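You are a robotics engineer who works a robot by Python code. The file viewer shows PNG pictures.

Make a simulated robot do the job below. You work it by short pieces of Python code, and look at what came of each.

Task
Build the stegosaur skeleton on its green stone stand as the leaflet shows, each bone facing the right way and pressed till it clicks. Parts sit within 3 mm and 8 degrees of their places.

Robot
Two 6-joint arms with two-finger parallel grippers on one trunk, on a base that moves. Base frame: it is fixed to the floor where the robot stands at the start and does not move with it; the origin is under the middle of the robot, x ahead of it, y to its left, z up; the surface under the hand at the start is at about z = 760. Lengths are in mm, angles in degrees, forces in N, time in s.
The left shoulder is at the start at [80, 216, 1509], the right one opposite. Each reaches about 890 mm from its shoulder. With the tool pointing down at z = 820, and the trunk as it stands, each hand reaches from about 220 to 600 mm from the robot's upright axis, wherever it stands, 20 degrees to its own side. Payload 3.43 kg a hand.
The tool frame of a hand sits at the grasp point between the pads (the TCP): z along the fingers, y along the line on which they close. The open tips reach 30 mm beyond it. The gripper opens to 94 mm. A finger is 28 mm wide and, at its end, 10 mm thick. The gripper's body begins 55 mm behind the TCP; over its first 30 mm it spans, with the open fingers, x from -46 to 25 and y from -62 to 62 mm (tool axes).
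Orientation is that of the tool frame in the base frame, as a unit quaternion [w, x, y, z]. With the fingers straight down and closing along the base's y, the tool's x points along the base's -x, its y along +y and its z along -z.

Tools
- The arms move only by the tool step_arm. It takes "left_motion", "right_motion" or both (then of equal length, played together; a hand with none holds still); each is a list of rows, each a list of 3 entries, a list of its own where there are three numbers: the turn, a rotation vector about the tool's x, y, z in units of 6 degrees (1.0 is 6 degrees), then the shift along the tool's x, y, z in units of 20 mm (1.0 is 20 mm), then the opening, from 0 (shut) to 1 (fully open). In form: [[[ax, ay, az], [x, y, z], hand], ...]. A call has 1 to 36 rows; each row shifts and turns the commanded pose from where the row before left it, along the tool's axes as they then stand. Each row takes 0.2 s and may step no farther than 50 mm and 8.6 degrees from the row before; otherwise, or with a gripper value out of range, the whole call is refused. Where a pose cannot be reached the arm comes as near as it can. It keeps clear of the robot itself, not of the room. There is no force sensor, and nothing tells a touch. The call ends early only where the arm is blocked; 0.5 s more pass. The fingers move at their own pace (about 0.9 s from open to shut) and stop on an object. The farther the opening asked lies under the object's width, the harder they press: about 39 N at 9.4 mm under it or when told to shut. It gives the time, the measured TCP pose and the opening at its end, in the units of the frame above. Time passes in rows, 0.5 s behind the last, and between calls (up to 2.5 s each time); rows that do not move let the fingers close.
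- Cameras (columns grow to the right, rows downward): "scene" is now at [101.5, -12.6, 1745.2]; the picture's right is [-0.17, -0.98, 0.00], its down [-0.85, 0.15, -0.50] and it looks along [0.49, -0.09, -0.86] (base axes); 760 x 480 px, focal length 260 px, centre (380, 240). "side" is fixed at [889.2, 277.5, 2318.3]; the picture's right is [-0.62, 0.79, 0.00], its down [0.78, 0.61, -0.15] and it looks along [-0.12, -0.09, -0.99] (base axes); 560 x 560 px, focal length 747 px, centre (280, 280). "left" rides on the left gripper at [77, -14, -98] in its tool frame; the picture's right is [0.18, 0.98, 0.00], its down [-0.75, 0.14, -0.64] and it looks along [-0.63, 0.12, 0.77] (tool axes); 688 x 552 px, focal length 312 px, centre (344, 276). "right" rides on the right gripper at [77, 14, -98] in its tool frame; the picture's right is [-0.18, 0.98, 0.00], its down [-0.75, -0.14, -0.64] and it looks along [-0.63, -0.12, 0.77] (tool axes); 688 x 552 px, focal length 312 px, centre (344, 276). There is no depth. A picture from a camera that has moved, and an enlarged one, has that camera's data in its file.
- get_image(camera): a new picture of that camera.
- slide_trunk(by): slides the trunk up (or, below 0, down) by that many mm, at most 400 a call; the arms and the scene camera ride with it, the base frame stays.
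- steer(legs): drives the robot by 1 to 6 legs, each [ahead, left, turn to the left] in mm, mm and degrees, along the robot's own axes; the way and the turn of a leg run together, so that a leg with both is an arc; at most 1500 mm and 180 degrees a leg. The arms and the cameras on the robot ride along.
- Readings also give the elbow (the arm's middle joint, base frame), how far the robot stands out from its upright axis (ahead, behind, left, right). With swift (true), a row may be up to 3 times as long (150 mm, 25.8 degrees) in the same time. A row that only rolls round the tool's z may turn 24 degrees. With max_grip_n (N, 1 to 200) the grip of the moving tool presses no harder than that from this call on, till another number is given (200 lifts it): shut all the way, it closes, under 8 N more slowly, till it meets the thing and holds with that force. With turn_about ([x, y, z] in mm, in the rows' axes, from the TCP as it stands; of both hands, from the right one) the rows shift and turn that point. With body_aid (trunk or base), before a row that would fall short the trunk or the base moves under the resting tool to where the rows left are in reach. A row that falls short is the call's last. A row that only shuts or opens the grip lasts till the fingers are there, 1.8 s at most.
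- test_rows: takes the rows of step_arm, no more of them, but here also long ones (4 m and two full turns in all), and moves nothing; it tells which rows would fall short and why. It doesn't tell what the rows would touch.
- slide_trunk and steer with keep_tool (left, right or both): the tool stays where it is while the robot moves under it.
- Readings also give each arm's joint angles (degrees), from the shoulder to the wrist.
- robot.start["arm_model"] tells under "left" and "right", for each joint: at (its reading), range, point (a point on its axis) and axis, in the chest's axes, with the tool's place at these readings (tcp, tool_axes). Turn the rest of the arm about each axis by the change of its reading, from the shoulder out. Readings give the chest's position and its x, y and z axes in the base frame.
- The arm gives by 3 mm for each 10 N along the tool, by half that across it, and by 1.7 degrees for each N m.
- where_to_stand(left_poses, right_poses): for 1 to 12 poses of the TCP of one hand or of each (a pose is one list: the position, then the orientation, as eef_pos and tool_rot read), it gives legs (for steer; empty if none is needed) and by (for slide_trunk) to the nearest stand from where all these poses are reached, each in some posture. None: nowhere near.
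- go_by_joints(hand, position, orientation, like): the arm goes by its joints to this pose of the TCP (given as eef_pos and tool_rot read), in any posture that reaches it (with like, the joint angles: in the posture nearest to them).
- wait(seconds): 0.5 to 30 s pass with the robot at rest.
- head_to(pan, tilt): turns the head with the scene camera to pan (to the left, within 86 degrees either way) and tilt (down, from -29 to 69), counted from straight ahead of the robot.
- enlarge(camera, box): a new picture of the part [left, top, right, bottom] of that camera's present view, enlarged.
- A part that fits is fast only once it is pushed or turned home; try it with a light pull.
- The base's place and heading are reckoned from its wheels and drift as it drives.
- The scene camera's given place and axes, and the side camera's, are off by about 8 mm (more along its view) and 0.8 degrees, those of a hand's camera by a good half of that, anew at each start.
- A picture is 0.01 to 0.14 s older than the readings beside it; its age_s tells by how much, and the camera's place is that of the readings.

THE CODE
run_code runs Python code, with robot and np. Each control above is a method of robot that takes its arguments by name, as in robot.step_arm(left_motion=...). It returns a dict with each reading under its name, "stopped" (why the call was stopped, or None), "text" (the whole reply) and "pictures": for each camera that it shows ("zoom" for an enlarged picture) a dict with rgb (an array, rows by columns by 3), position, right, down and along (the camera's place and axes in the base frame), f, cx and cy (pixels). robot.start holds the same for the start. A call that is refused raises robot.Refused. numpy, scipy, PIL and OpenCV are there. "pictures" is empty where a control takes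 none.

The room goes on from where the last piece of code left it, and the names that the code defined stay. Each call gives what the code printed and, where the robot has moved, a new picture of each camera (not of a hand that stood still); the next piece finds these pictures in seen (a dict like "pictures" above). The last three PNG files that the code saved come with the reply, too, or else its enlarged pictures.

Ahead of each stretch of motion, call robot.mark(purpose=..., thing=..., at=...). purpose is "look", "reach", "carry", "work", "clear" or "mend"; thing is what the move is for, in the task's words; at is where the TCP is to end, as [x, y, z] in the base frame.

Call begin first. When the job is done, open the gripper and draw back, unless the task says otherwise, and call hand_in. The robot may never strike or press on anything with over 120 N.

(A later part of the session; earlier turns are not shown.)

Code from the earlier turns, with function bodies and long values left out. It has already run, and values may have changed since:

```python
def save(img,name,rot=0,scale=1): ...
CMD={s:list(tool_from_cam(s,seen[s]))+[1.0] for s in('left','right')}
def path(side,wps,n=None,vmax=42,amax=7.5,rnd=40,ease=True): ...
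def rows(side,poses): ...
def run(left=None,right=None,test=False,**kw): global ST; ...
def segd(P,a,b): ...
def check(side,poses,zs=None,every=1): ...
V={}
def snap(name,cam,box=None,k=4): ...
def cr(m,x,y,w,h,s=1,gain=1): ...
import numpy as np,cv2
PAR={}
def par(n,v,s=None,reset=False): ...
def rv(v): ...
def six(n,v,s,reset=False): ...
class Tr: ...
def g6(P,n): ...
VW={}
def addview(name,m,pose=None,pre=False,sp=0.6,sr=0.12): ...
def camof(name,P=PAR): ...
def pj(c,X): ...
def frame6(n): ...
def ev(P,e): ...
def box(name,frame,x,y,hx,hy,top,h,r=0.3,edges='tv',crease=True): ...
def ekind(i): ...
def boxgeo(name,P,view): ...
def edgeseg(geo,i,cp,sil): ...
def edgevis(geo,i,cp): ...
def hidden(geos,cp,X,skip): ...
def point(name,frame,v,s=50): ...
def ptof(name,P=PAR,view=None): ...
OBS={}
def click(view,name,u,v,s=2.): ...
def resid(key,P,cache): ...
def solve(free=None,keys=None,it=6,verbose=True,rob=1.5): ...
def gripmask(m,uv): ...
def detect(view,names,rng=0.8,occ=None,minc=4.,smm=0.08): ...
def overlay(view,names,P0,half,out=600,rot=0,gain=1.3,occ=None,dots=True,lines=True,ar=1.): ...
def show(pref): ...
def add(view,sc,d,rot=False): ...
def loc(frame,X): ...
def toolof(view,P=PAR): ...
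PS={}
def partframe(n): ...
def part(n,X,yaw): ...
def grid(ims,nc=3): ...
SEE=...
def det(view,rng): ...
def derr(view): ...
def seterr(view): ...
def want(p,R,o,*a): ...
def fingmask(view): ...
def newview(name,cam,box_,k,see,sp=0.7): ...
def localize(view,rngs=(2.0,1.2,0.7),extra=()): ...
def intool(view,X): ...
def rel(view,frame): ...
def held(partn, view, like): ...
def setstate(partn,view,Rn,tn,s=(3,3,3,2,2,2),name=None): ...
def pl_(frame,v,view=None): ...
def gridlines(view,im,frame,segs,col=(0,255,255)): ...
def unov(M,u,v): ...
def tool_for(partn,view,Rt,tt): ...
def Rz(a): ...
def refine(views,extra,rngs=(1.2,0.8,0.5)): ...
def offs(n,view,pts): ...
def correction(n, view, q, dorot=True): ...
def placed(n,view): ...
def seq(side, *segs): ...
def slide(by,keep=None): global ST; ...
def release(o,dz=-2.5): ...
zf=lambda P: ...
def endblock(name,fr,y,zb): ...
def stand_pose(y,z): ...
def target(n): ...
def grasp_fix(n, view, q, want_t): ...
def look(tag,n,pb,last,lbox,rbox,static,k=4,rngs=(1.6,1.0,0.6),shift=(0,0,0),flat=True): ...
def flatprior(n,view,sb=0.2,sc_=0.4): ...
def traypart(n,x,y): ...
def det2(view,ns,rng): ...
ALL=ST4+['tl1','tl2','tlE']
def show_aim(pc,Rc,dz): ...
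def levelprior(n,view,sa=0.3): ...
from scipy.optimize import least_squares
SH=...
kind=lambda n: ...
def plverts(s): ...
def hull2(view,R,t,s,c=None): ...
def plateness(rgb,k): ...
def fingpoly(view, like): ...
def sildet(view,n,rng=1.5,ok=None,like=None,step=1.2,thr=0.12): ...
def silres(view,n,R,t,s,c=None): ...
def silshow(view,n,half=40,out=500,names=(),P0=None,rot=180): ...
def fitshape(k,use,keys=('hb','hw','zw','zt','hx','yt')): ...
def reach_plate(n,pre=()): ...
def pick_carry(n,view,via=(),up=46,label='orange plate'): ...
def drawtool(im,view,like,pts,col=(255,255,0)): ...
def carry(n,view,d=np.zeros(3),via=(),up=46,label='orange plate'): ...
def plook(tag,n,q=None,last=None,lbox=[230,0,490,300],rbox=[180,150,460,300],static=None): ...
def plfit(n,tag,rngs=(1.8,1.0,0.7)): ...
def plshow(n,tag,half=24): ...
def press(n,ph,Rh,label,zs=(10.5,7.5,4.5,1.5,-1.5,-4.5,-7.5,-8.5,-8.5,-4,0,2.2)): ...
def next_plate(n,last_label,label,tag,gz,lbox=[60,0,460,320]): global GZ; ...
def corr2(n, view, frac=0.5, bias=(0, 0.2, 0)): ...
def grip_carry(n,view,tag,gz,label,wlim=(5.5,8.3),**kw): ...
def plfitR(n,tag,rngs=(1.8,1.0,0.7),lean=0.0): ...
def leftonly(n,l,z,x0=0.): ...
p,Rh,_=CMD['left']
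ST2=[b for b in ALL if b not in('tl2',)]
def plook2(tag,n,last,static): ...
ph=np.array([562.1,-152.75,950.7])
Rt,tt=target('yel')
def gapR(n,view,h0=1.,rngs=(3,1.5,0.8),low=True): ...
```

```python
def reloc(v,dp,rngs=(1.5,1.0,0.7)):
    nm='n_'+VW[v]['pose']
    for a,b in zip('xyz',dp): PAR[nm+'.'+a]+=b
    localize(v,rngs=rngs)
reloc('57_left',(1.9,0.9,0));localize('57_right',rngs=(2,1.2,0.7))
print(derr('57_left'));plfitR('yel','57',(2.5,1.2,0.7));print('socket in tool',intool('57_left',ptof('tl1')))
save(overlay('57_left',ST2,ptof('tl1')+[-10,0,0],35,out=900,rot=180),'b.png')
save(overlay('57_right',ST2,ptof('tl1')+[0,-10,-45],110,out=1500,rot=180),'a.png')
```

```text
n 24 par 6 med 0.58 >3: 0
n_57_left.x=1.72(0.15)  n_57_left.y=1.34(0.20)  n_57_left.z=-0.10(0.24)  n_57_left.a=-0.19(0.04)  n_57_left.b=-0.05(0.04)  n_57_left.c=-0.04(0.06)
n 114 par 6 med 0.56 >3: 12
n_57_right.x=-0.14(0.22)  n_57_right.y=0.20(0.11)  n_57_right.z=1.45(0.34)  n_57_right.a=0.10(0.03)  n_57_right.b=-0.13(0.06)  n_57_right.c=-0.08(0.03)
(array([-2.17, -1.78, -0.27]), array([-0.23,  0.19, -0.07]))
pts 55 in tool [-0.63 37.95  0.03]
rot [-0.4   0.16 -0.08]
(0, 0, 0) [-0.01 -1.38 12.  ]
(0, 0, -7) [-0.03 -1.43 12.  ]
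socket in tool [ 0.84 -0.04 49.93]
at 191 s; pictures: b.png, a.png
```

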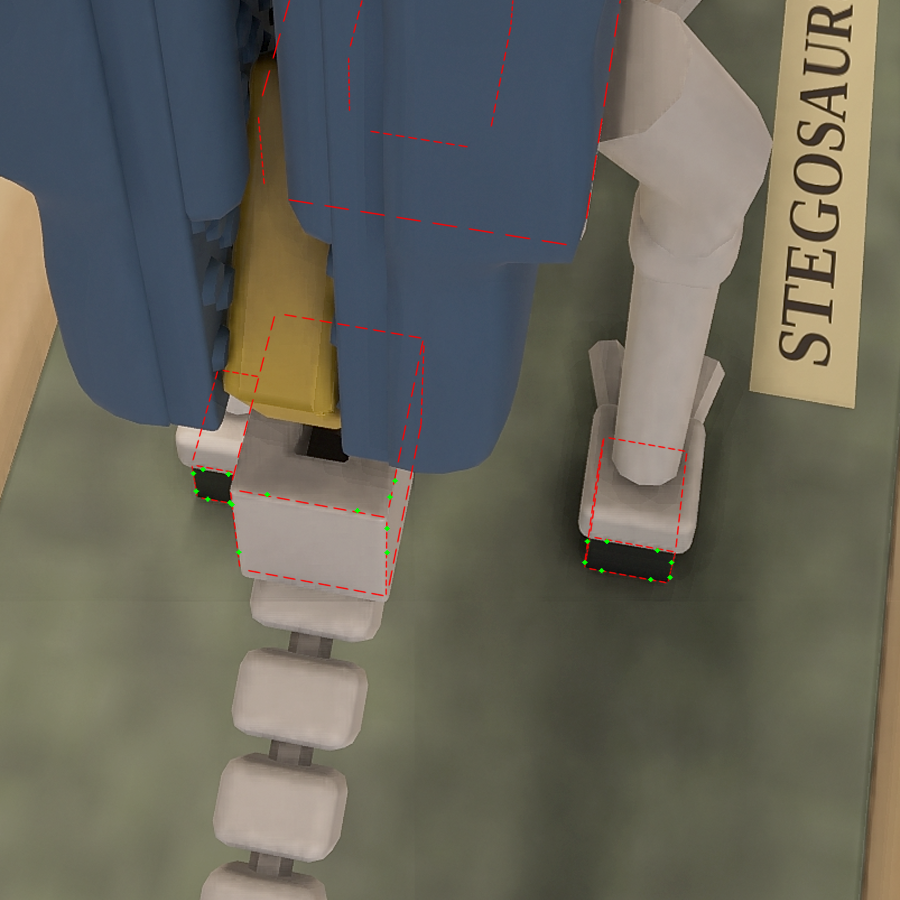

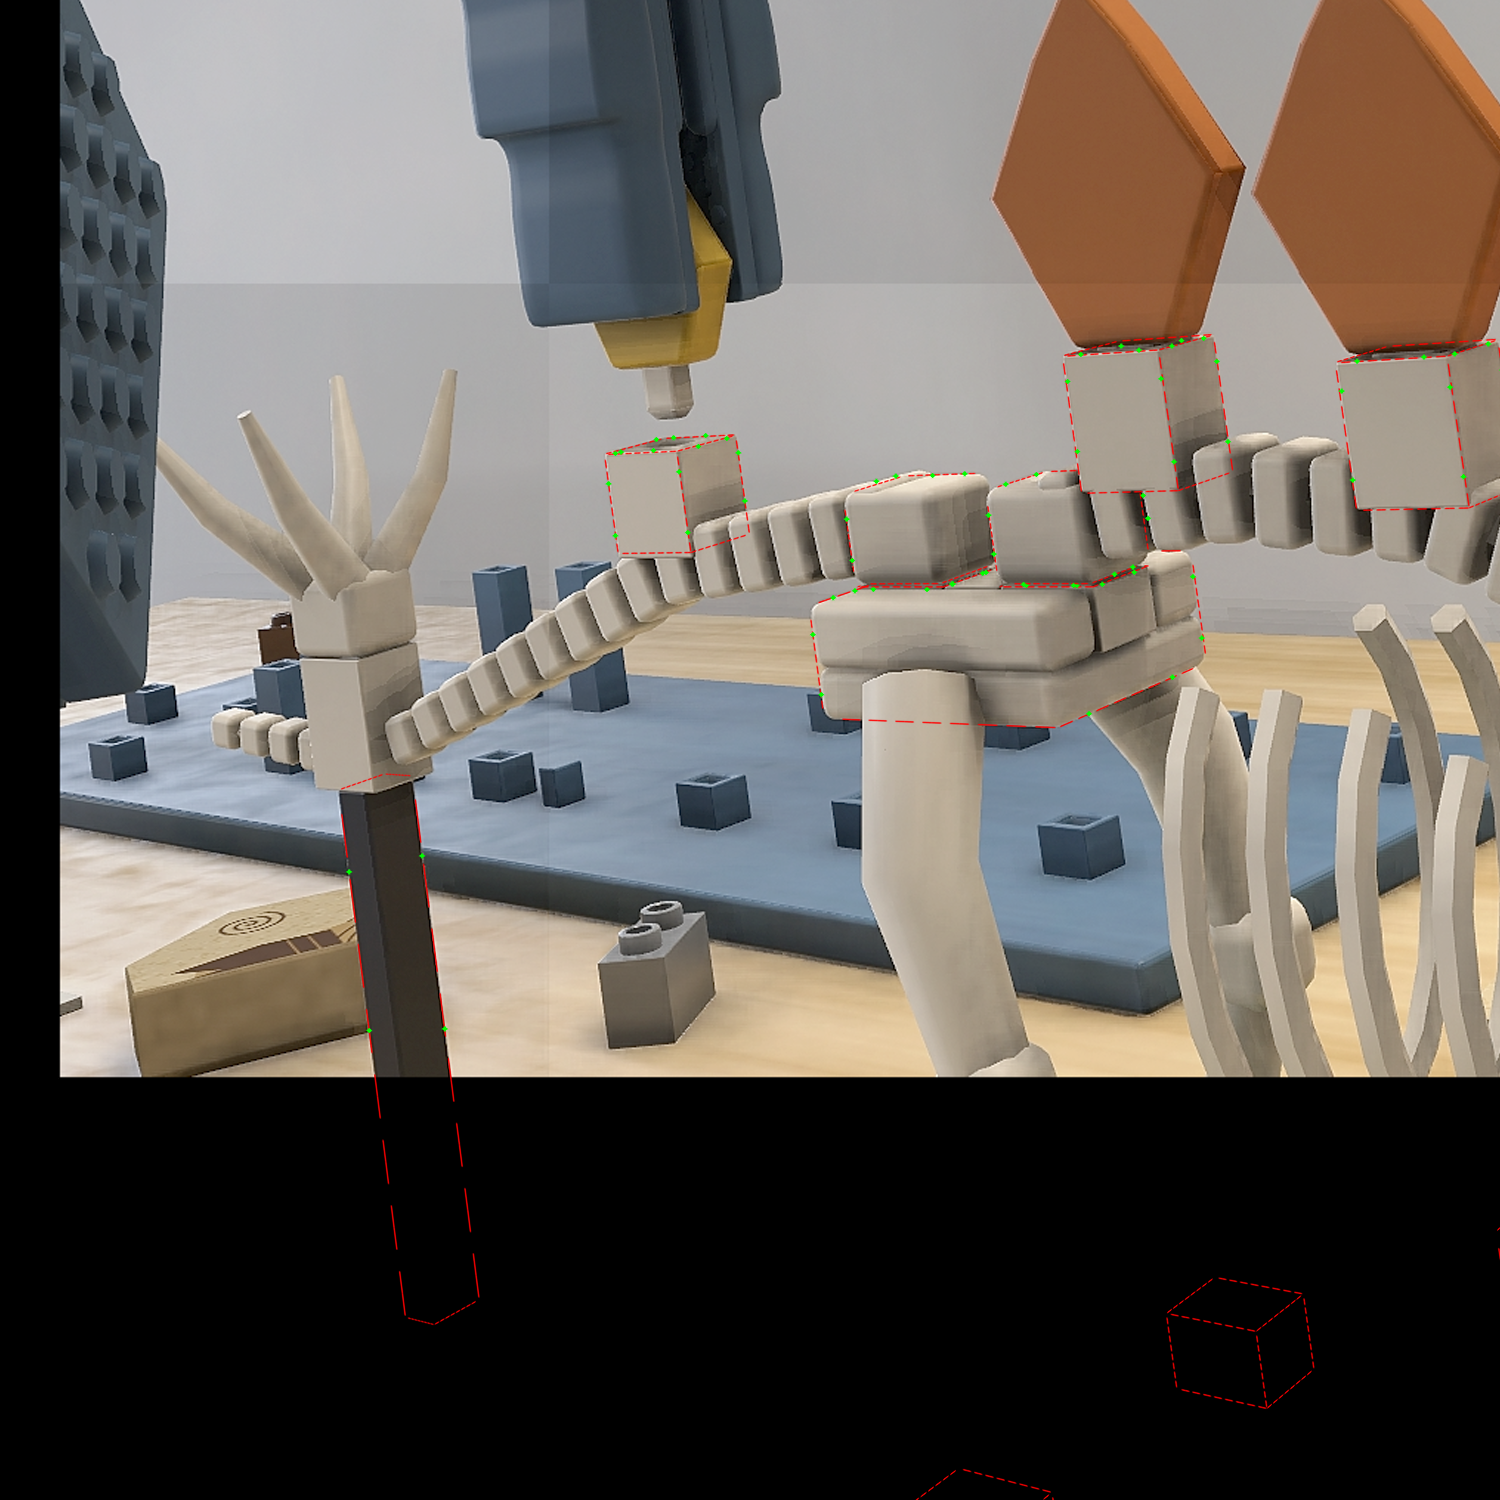

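```python
ph=np.array([561.95,-152.15,950.3])
press('yel',ph,Rh,'yellow plate',zs=(8.5,5,2,-1,-4,-7,-10,-11,-11,-6,-2,0,0.9))
def rlook(tag):
    v=tag+'_right';newview(v,'right',[300,170,460,270],6,ST2);localize(v,rngs=(3,2,1.2,0.7));x=gapR('yel',v);return v
v=rlook('58');save(silshow(v,'yel',18,700,P0=ptof('tl1'),names=['tl1']),'a.png')
```

```text
left: cmd [ 561.95 -152.15  951.2 ] meas-cmd [-1.75 -1.25 -1.1 ] rot [-0.04  0.16  0.15] w 7.0 q [-29.5, -5.0, 0.0, 107.9, 0.1, -102.8, -24.1]
t 193.2 stopped None chest [215.5, -35.2, 1484.6]
n 74 par 6 med 0.76 >3: 8
n_58_right.x=0.16(0.45)  n_58_right.y=0.14(0.20)  n_58_right.z=0.84(0.41)  n_58_right.a=0.17(0.04)  n_58_right.b=-0.17(0.07)  n_58_right.c=-0.04(0.05)
yel 58_right 55 along, height, lean [-0.35  0.61 -0.01] seat cmd 950.97
at 193 s; pictures: scene, left, side, a.png
```

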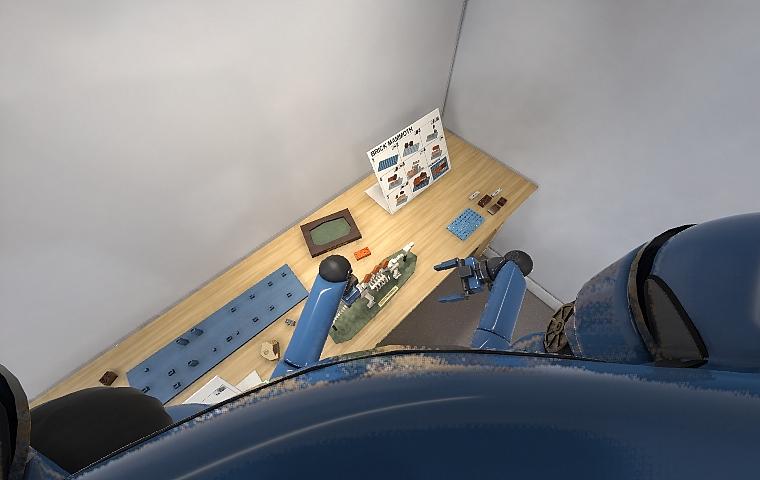

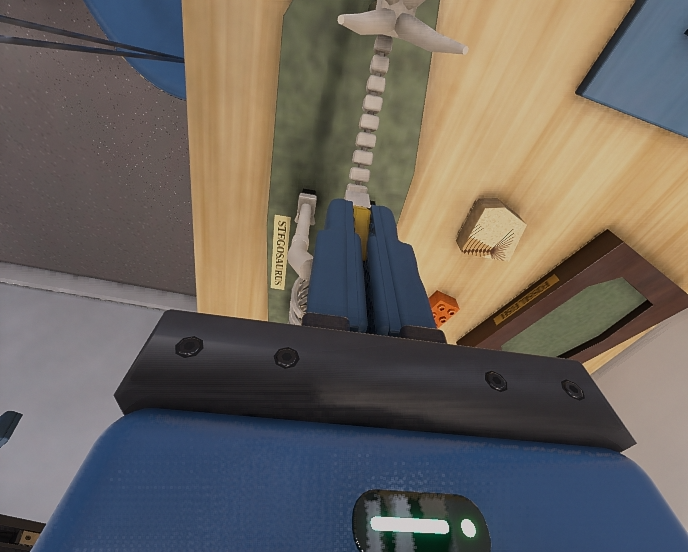

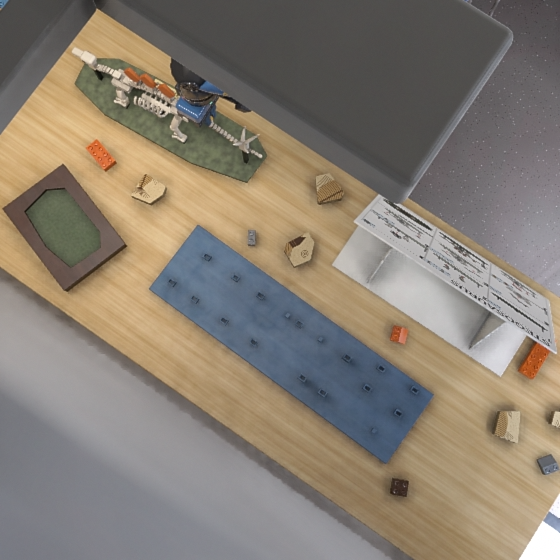

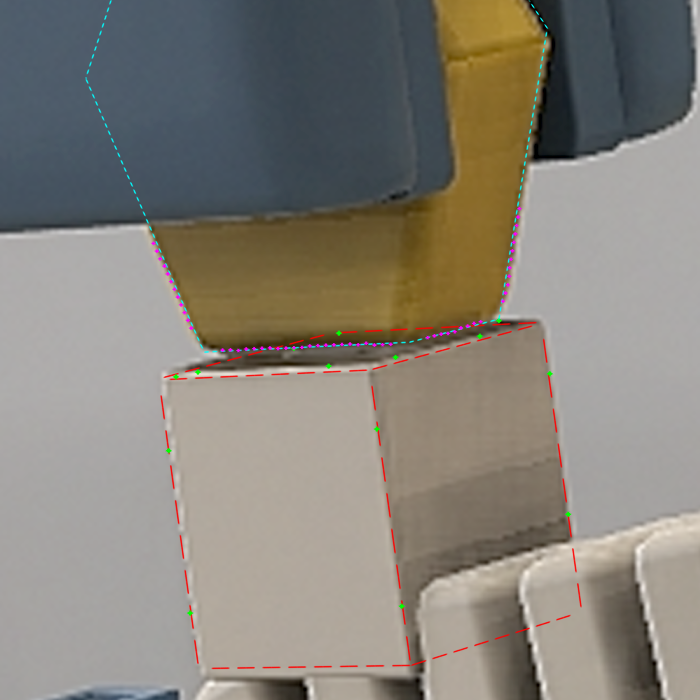

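```python
robot.mark(purpose='work',thing='yellow plate (light pull)',at=(ph+[0,0,1.9]).tolist())
run([(ph+[0,0,1.9],Rh,0.)]);v=rlook('59')
def relgap(v,ref='55_right'):
    a=cv2.cvtColor(overlay(ref,[],ptof('tl1'),18,out=700,rot=180),cv2.COLOR_RGB2GRAY).astype(np.float32)
    b=cv2.cvtColor(overlay(v,[],ptof('tl1'),18,out=700,rot=180),cv2.COLOR_RGB2GRAY).astype(np.float32);o=[]
    for (x0,y0,x1,y1) in((140,400,600,690),(130,130,570,320),(130,362,400,420)):
        M=cv2.matchTemplate(b,a[y0:y1,x0:x1],cv2.TM_CCOEFF_NORMED);j,i=np.unravel_index(M.argmax(),M.shape);o.append((i-x0,j-y0))
    print(v,'socket, plate, socket top shift px',o,'-> gap change mm',round((o[2][1]-o[1][1])/19.4,2))
for w in('56_right','58_right',v): relgap(w)
save(grid([silshow(w,'yel',18,700,P0=ptof('tl1')) for w in('58_right',v)],2),'a.png')
```

```text
left: cmd [ 561.95 -152.15  952.2 ] meas-cmd [-1.65 -1.35 -2.  ] rot [0.04 0.08 0.15] w 7.0 q [-29.5, -5.0, 0.0, 107.9, 0.1, -102.9, -24.1]
t 193.6 stopped None chest [215.7, -35.6, 1484.3]
n 68 par 6 med 0.65 >3: 4
n_59_right.x=0.09(0.45)  n_59_right.y=0.14(0.20)  n_59_right.z=1.10(0.41)  n_59_right.a=0.09(0.04)  n_59_right.b=-0.22(0.07)  n_59_right.c=-0.03(0.05)
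yel 59_right 55 along, height, lean [-0.36  0.55 -0.1 ] seat cmd 952.03
56_right socket, plate, socket top shift px [(np.int64(0), np.int64(4)), (np.int64(-9), np.int64(-60)), (np.int64(1), np.int64(4))] -> gap change mm 3.3
58_right socket, plate, socket top shift px [(np.int64(-2), np.int64(-4)), (np.int64(-1), np.int64(-4)), (np.int64(-3), np.int64(-3))] -> gap change mm 0.05
59_right socket, plate, socket top shift px [(np.int64(-2), np.int64(-2)), (np.int64(-1), np.int64(-3)), (np.int64(-3), np.int64(-2))] -> gap change mm 0.05
at 194 s; pictures: scene, side, a.png
```

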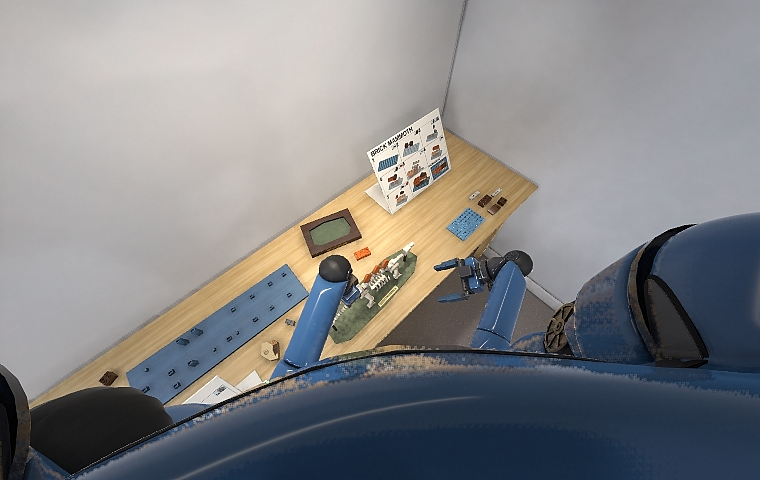

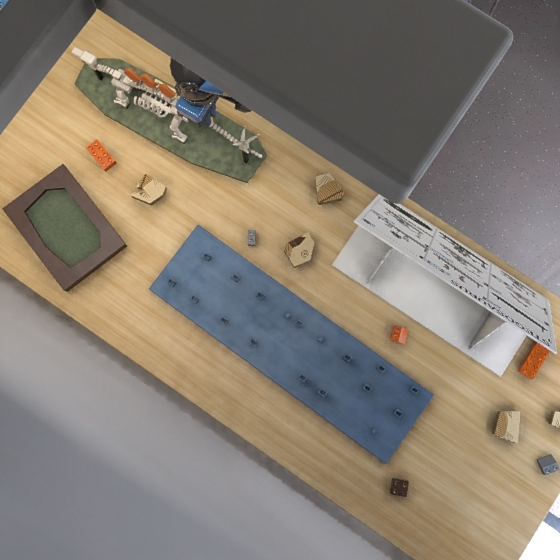

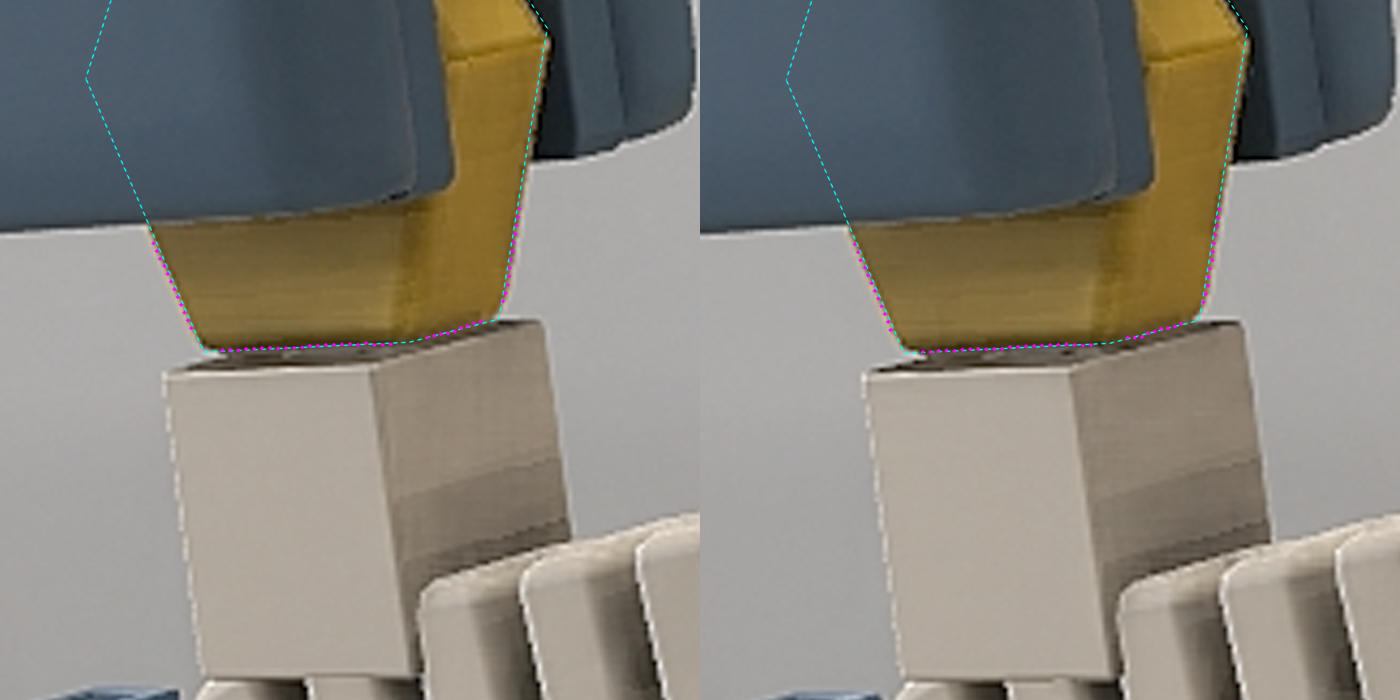

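```python
def rawshift(v,ref,boxes):
    out=[]
    for (x0,y0,x1,y1) in boxes:
        def crop(w,m_=0):
            m=V[w];k=m['k'];return cv2.cvtColor(m['rgb'][int((y0-m_-m['y0'])*k):int((y1+m_-m['y0'])*k),int((x0-m_-m['x0'])*k):int((x1+m_-m['x0'])*k)],cv2.COLOR_RGB2GRAY).astype(np.float32)
        hp=lambda a:cv2.GaussianBlur(a,(0,0),1)-cv2.GaussianBlur(a,(0,0),6)
        M=cv2.matchTemplate(hp(crop(v,3)),hp(crop(ref)),cv2.TM_CCOEFF_NORMED);j,i=np.unravel_index(M.argmax(),M.shape)
        sub=lambda a,b,c:0.5*(a-c)/(a-2*b+c)
        out+=[(i+sub(*M[j,i-1:i+2]))/6-3,(j+sub(*M[j-1:j+2,i]))/6-3]
    return np.array(out)
for tag in('50','51','52','53','54','55','56','57','58','59'):
    m=V[tag+'_right'];st=m['state']
    print(tag,rawshift(tag+'_right','57_right',[(375,200,400,218),(335,185,372,215),(410,185,440,215)]),m['cmd']['left'][0],st['left_eef_pos'],st['chest position'],st['chest axes'][2])
newview('59_left','left',[230,0,490,300],6,ST2);localize('59_left',rngs=(3,2));print(derr('59_left'))
if derr('59_left')[0][0]<-3.2: reloc('59_left',(1.9,0.9,0))
print(derr('59_left'),derr('57_left'),intool('59_left',ptof('tl1')))
save(overlay('59_left',ST2,ptof('tl1')+[-10,0,0],35,out=900,rot=180),'b.png')
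```

```text
50 [-0.13  0.09 -0.12  0.07 -0.13  0.11] [ 562.94 -152.2   963.9 ] [562.5, -153.2, 962.3] [215.9, -33.7, 1485.3] [0.0003, 0.0002, 1.0]
51 [-0.14  0.09 -0.09  0.09 -0.14  0.08] [ 561.64 -152.95  961.7 ] [561.4, -154.9, 960.3] [215.7, -33.9, 1485.3] [0.0002, 0.0, 1.0]
52 [-0.2  -0.11 -0.21 -0.19 -0.11 -0.02] [ 561.7  -152.95  953.8 ] [560.0, -154.6, 952.9] [215.4, -33.7, 1485.2] [0.0, 0.0002, 1.0]
53 [ 0.44 -0.13  0.45 -0.18  0.39 -0.11] [ 561.8 -152.9  953.3] [561.1, -154.1, 950.2] [216.0, -35.3, 1484.7] [0.0008, -0.0001, 1.0]
54 [ 0.02 -0.03  0.02 -0.04  0.02 -0.02] [ 561.8 -152.9  961.6] [559.7, -154.4, 962.2] [214.4, -35.2, 1484.9] [0.0001, -0.0001, 1.0]
55 [-1.29 -0.14 -1.43 -0.19 -1.   -0.05] [ 562.1  -152.75  940.7 ] [560.3, -155.4, 950.0] [213.9, -32.2, 1485.2] [-0.0014, 0.0011, 1.0]
56 [-0.16 -0.19 -0.17 -0.22 -0.12 -0.15] [ 562.1  -152.75  953.3 ] [558.8, -154.3, 953.4] [215.1, -35.3, 1484.9] [-0.0003, -0.0001, 1.0]
57 [-0. -0. -0.  0.  0. -0.] [ 562.1  -152.75  961.7 ] [560.5, -154.7, 962.4] [215.5, -35.2, 1484.9] [0.0, -0.0001, 1.0]
58 [ 0.06 -0.13  0.07 -0.11  0.06 -0.08] [ 561.95 -152.15  951.2 ] [560.2, -153.4, 950.1] [215.5, -35.2, 1484.6] [0.0, 0.0, 1.0]
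59 [ 0.22  0.01  0.26 -0.01  0.18  0.07] [ 561.95 -152.15  952.2 ] [560.3, -153.5, 950.2] [215.7, -35.6, 1484.3] [0.0004, -0.0004, 1.0]
n 18 par 6 med 0.61 >3: 4
n_59_left.x=0.72(0.30)  n_59_left.y=1.49(0.28)  n_59_left.z=-0.10(0.54)  n_59_left.a=-0.08(0.04)  n_59_left.b=0.06(0.06)  n_59_left.c=-0.06(0.07)
(array([-1.98, -1.9 , -2.61]), array([-0.09,  0.28, -0.07]))
(array([-1.98, -1.9 , -2.61]), array([-0.09,  0.28, -0.07])) (array([-2.17, -1.78, -0.27]), array([-0.23,  0.19, -0.07])) [ 0.18 -0.14 38.11]
at 194 s; pictures: b.png
```

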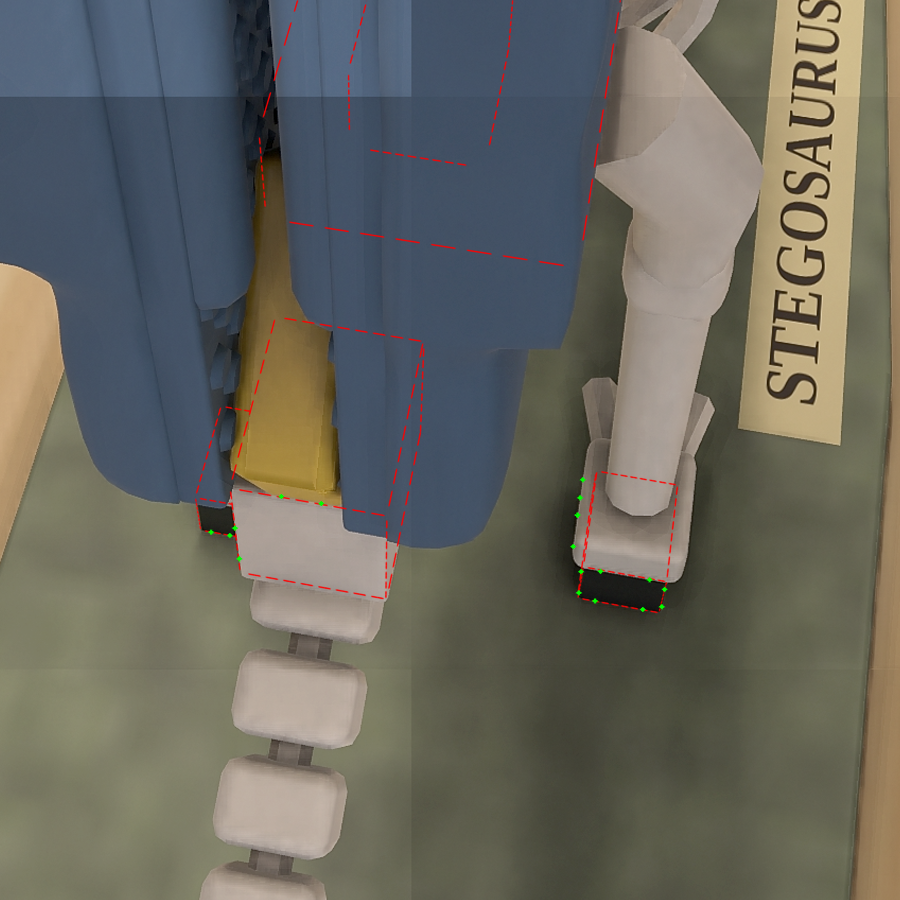

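```python
for v in('43_left','44_left'):
    SEE[v]=[b for b in ST2 if b not in('hindB','hindSF','hindSR','bkR','tlE')]
    for k in [k for k in OBS if k[0]==v and k[1] not in SEE[v]]: del OBS[k]
    localize(v,rngs=(2,1.2,0.7,0.5));print(v,derr(v))
for a,b in(('39','40'),('43','44'),('47','48')):
    print(a,b,derr(a+'_left')[0],derr(b+'_left')[0],'trunk px',rawshift(b+'_right',a+'_right',[(375,200,400,218),(335,185,372,205),(410,185,440,215)]))
for n,a,b in(('oC','39','40'),('oB','43','44'),('oA','47','48')):
    gapR(n,a+'_right',10);gapR(n,b+'_right',0.5)
```

```text
n 32 par 6 med 0.46 >3: 0
n_43_left.x=0.37(0.14)  n_43_left.y=-0.47(0.26)  n_43_left.z=-0.95(0.39)  n_43_left.a=0.06(0.09)  n_43_left.b=-0.03(0.03)  n_43_left.c=-0.00(0.05)
43_left (array([-3.28, -2.49, -1.35]), array([-0.15,  0.31, -0.2 ]))
n 24 par 6 med 0.44 >3: 0
n_44_left.x=-0.51(0.15)  n_44_left.y=0.41(0.19)  n_44_left.z=-0.17(0.37)  n_44_left.a=-0.34(0.04)  n_44_left.b=-0.11(0.03)  n_44_left.c=-0.07(0.07)
44_left (array([-3.44, -2.47, -3.61]), array([-0.87,  0.22, -0.34]))
39 40 [-2.54 -3.48 -0.34] [-2.57 -3.43 -2.52] trunk px [ 0.04 -0.09  0.08 -0.04  0.02 -0.1 ]
43 44 [-3.28 -2.49 -1.35] [-3.44 -2.47 -3.61] trunk px [0.   0.02 0.04 0.07 0.03 0.01]
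47 48 [-2.6  -1.16 -2.03] [-2.77 -0.99 -3.68] trunk px [ 0.27 -0.02  0.26 -0.04  0.23  0.  ]
oC 39_right 63 along, height, lean [-0.55 13.7  -0.27] seat cmd 943.21
oC 40_right 63 along, height, lean [-0.28  0.46  0.04] seat cmd 945.04
oB 43_right 60 along, height, lean [-0.86  9.11  0.27] seat cmd 963.75
oB 44_right 60 along, height, lean [-0.28  0.4  -0.26] seat cmd 965.28
oA 47_right 57 along, height, lean [1.15 9.6  0.44] seat cmd 968.38
oA 48_right 59 along, height, lean [-0.24  0.41 -0.08] seat cmd 969.97
at 194 s; pictures: none, as the robot has not moved
```

```python
print([ (j['range']) for j in robot.start['arm_model']['left']['joints']] if isinstance(robot.start['arm_model']['left'],dict) and 'joints' in robot.start['arm_model']['left'] else robot.start['arm_model']['left'])
p,R,_=CMD['left'];sv=CMD['left'];CMD['left']=[p+[0,0,-1.8],R,0.3]
pe=np.array([455.,-125,1020]);dr=pe-np.array([385,119,1020]);dr/=np.linalg.norm(dr);ax=np.cross([0,0,-1.],dr)
Re=rv(ax*18)@R
ps=seq('left',('path',[(p+[0,0,56],R,0.3,22),(pe,Re,1.0)]));CMD['left']=sv
print(Re[:,2]);print(check('left',ps,zs=1485));run(release(0.3,-1.8)+ps,test=True)
```

```text
{'at': [7.09, 26.56, 0.0, 88.58, 0.0, -115.15, -7.09], 'range': [[-107.0, 107.0], [-66.0, 124.0], [0.0, 0.0], [2.0, 147.0], [-164.0, 164.0], [-115.0, 115.0], [-172.0, 172.0]], 'point': [[79.5, 215.6, 102.1], [79.6, 215.6, 0.2], [127.8, 221.6, -97.0], [273.3, 239.7, -307.3], [380.2, 253.0, -297.6], [574.2, 277.2, -205.8], [574.2, 277.2, -275.8]], 'axis': [[-0.0003, 0.0, 1.0], [0.1235, -0.9923, 0.0], [0.0, 0.0, 0.0], [0.1235, -0.9923, 0.0], [-0.8981, -0.1118, -0.4252], [0.1235, -0.9923, 0.0], [-0.0002, 0.0, 1.0]], 'slides': [False, False, False, False, False, False, False], 'tcp': [574.2, 277.2, -410.8], 'tool_axes': [[-1.0, 0.0, -0.0002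], [0.0, 1.0, 0.0], [0.0002, 0.0, -1.0]]}
[ 0.09 -0.3  -0.95]
[[ 561.95 -152.15  964.75  -29.16   -5.03  110.46 -105.2   -24.52    0.    163.94]
 [ 561.27 -151.98  993.39  -29.25   -4.21  114.86 -110.42  -24.43    0.    163.7 ]
 [ 535.99 -145.56 1011.06  -31.89   -8.79  122.54 -109.28  -21.38    0.    166.26]
 [ 496.48 -135.53 1015.42  -37.53  -17.02  129.77 -101.61  -15.66    0.    171.72]
 [ 468.83 -128.51 1018.47  -43.11  -22.79  133.72  -95.04  -10.4     0.    173.77]
 [ 455.   -125.   1020.    -46.61  -25.61  135.33  -91.49   -7.11    0.    174.04]]
every row is in reach
at 194 s; pictures: scene, side
```

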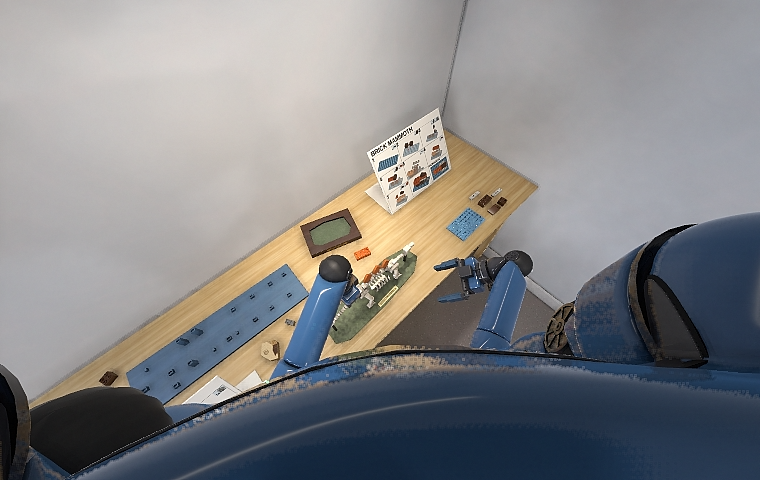

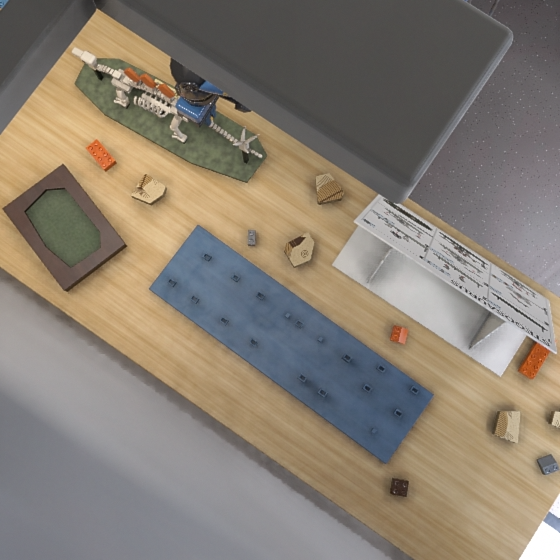

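```python
robot.mark(purpose='clear',thing='yellow plate',at=pe.tolist())
run(release(0.3,-1.8));run(ps)
newview('60_right','right',[20,20,470,290],6,ALL+['skC','skB','spB','hindFtN','foreFtN','rbS']);localize('60_right',rngs=(3,2,1.2,0.7))
for n in('yel','oA','oB','oC'): gapR(n,'60_right',0.5,rngs=(1.5,0.8),low=False)
m=V['60_right'];save(cv2.resize(m['rgb'],None,fx=0.7,fy=0.7,interpolation=cv2.INTER_AREA),'a.png',rot=180)
J=[('hind N',ptof('sHN')),('hind F',ptof('sHF')),('fore N',ptof('sFN')),('fore F',ptof('sFF')),('ribs',ptof('sR')),('hip',(ptof('hindSF')+ptof('hindSR'))/2),('shoulder',(ptof('foreSF')+ptof('foreSR'))/2),('skull',ptof('nkS')),('spk',ptof('tl2')),('yel',ptof('tl1')),('oA',ptof('bk1')),('oC',ptof('bk3'))]
save(grid([overlay('60_right',[],P,24,out=400,rot=180,gain=1.2) for _,P in J],4),'b.png')
```

```text
left: cmd [ 561.95 -152.15  950.4 ] meas-cmd [-1.35 -1.55 -0.1 ] rot [0.04 0.08 0.15] w 28.1 q [-29.5, -4.9, 0.0, 107.8, 0.1, -102.8, -24.1]
t 194.3 stopped None chest [215.4, -35.2, 1484.6]
left: cmd [ 455. -125. 1020.] meas-cmd [-2.4 -2.   0.4] rot [ 0.1  -0.11  0.19] w 93.6 q [-47.6, -25.2, 0.0, 135.1, -0.7, -91.7, -6.1]
t 195.9 stopped None chest [215.8, -35.2, 1484.5]
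n 248 par 6 med 0.64 >3: 28
n_60_right.x=0.11(0.10)  n_60_right.y=0.46(0.06)  n_60_right.z=0.89(0.12)  n_60_right.a=-0.03(0.01)  n_60_right.b=0.03(0.02)  n_60_right.c=-0.08(0.01)
yel 60_right 189 along, height, lean [-0.46  0.25  0.15] seat cmd 1020.13
oA 60_right 263 along, height, lean [-0.17  0.47  0.24] seat cmd 1019.91
oB 60_right 268 along, height, lean [-0.2   0.46  0.12] seat cmd 1019.92
oC 60_right 280 along, height, lean [-0.27  0.52 -0.06] seat cmd 1019.86
at 196 s; pictures: scene, left, side, a.png, b.png
```

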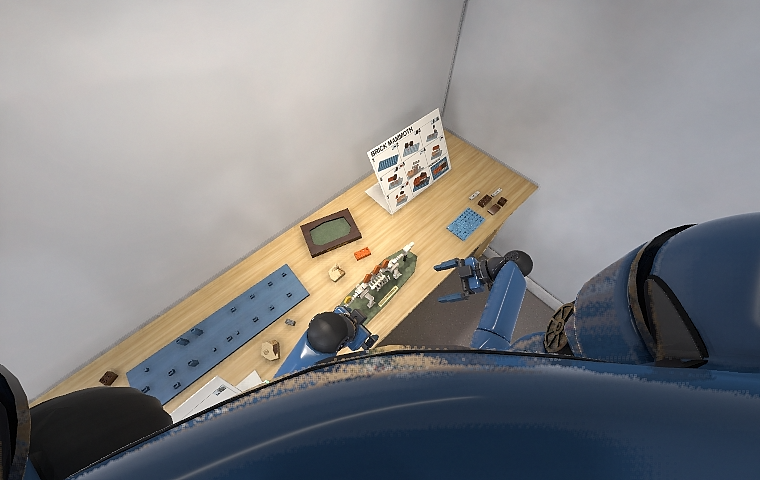

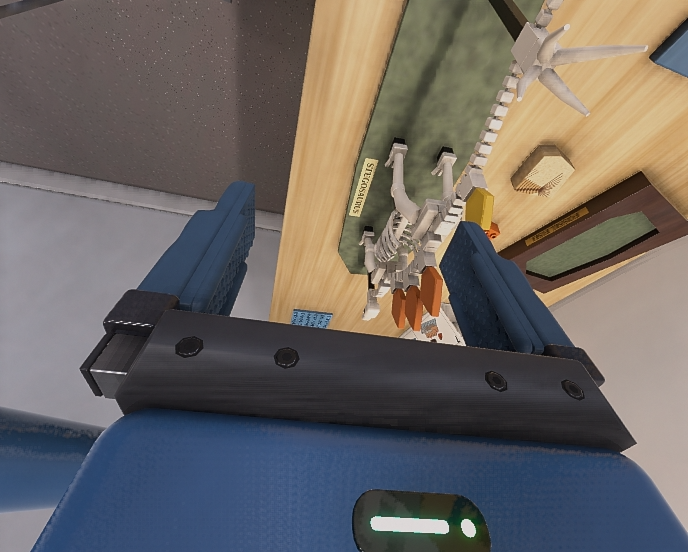

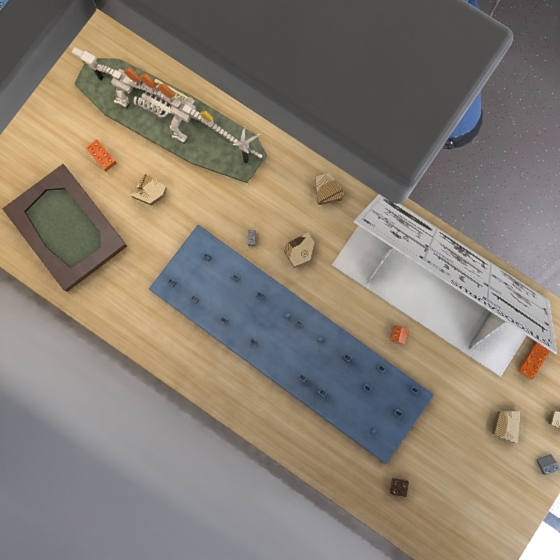

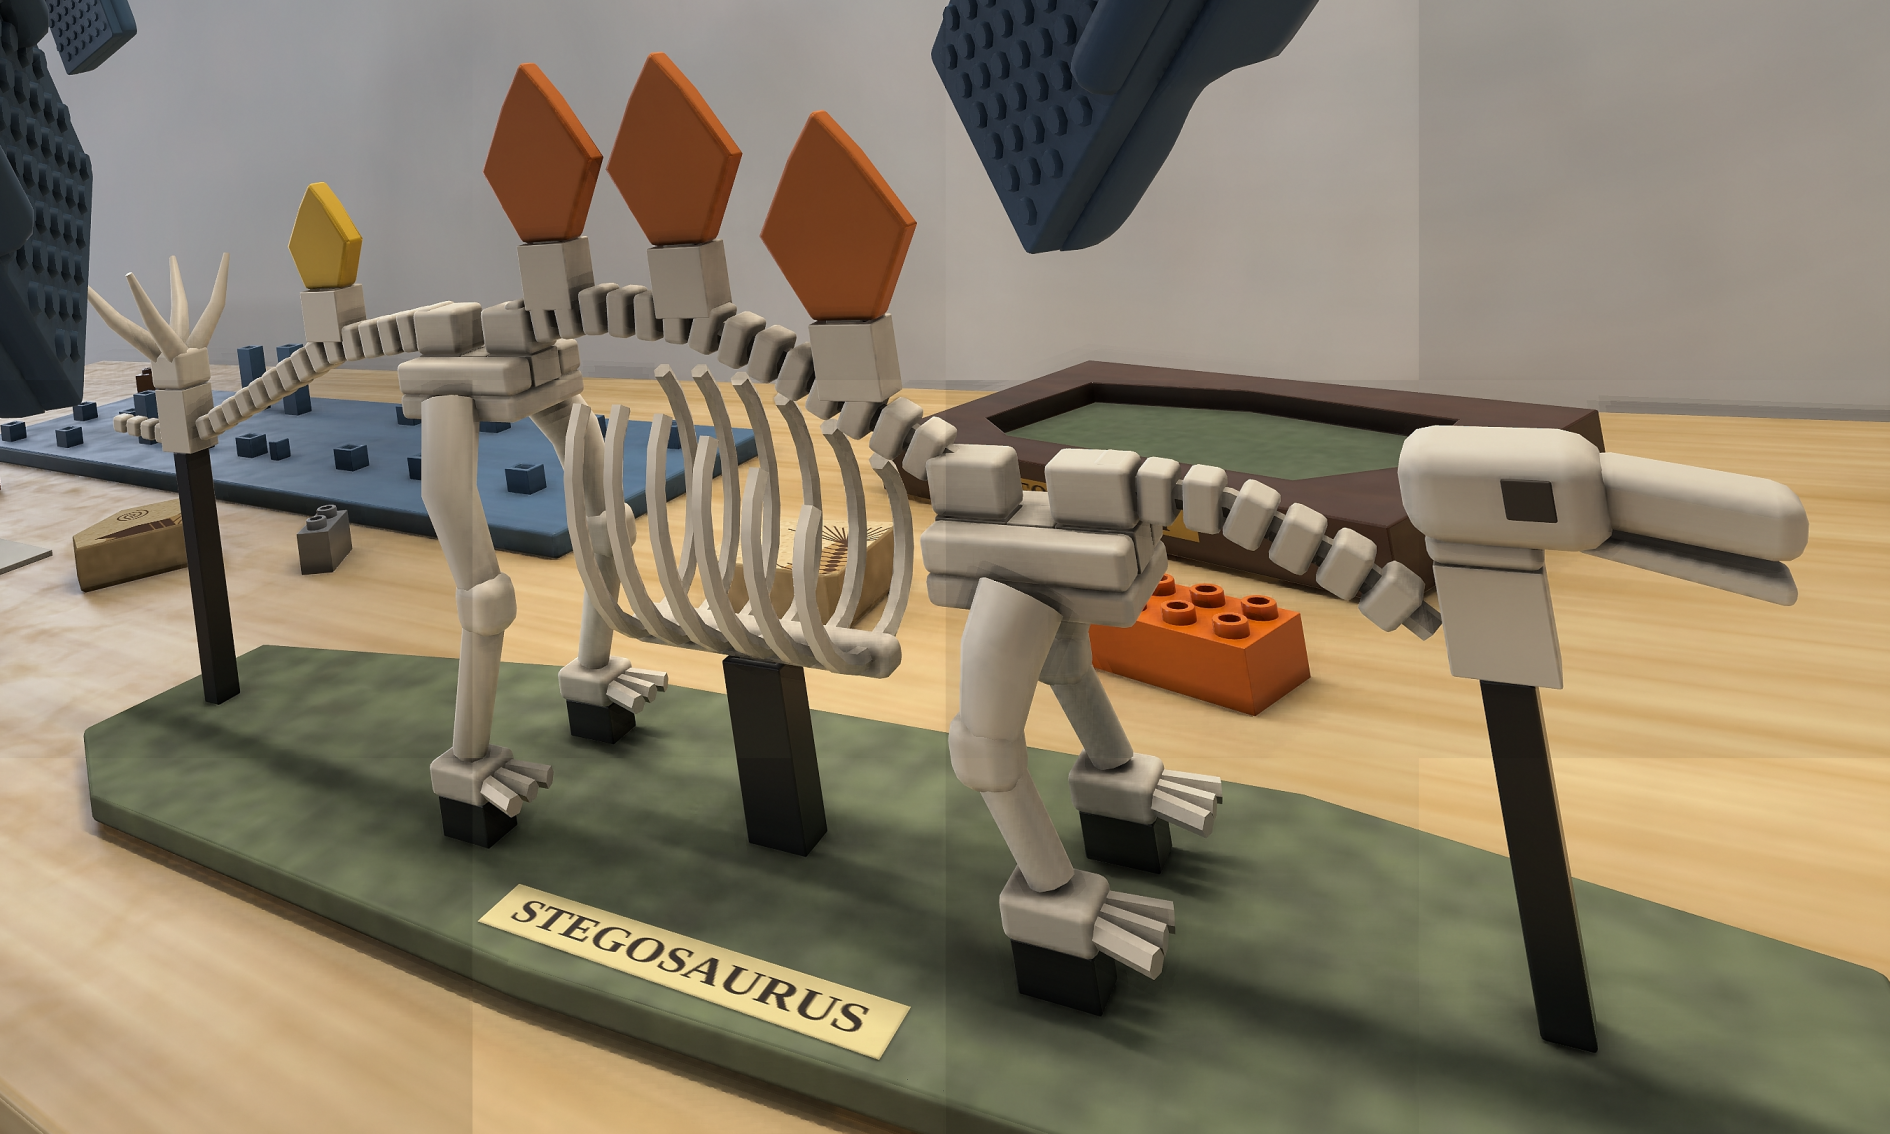

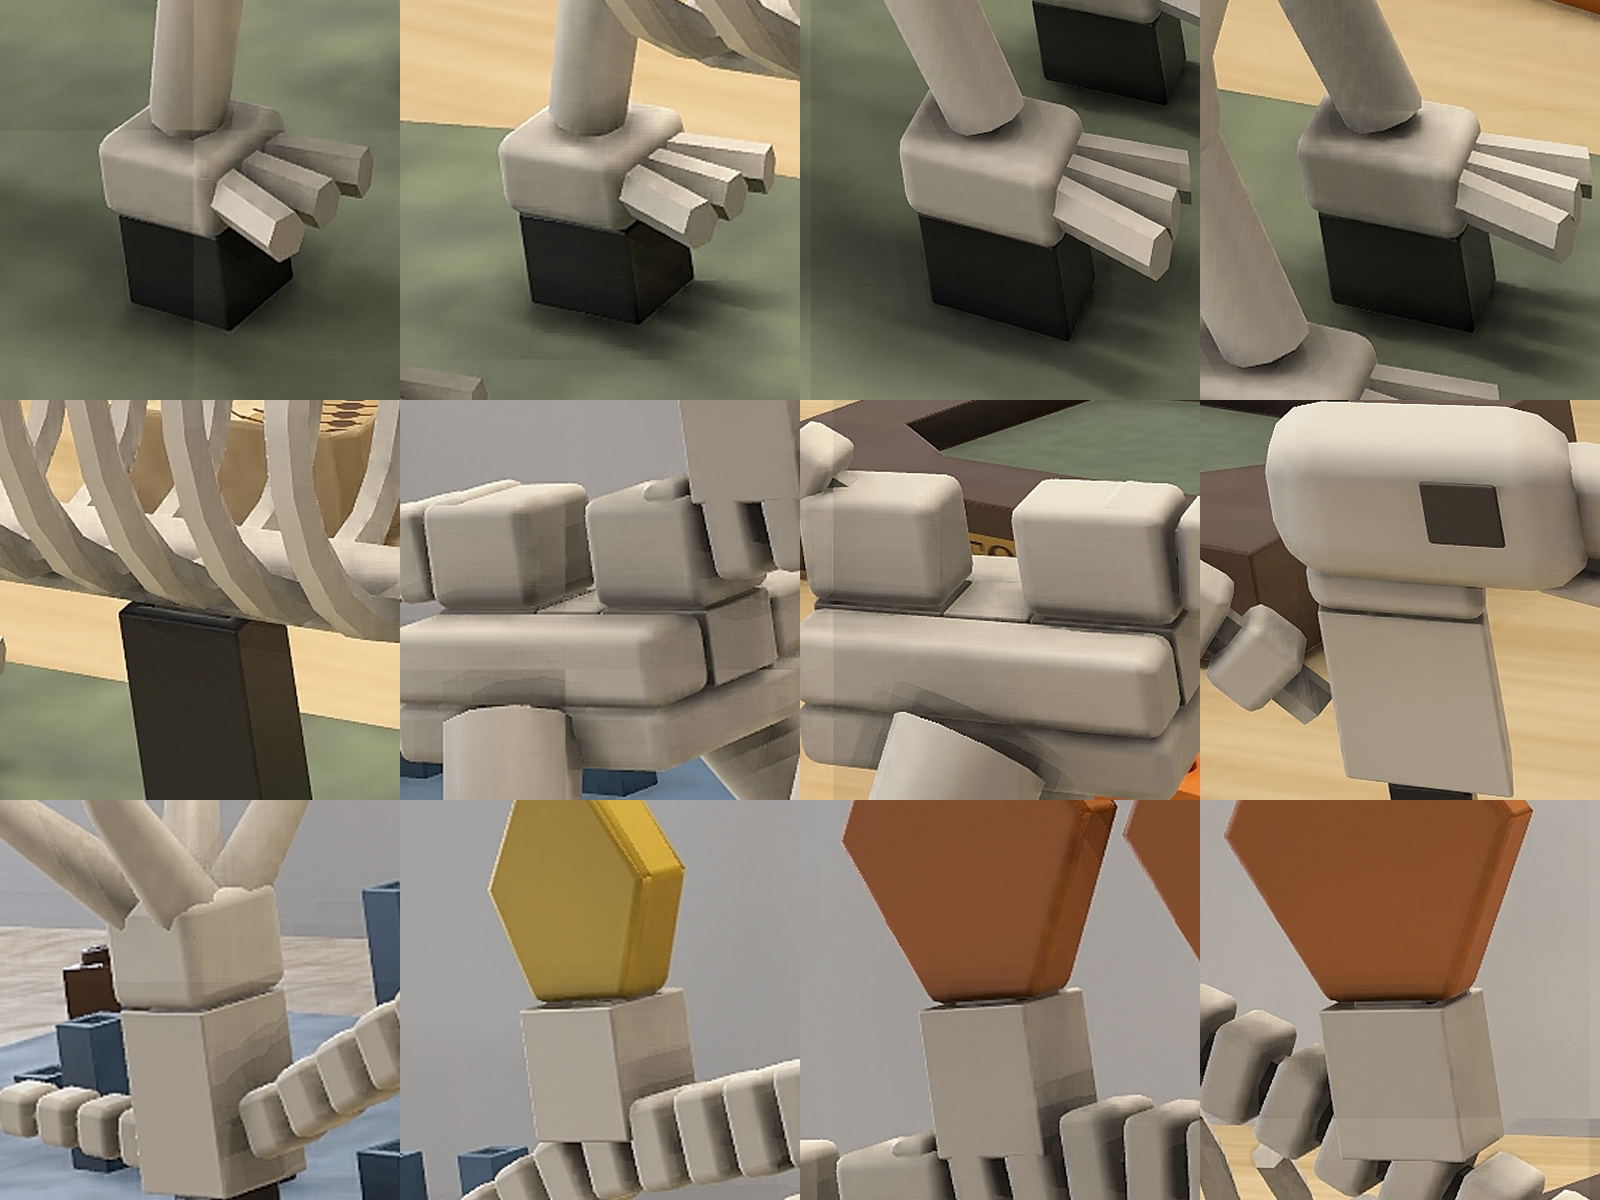

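Request:
hand_in()

```text
Handed in.
```

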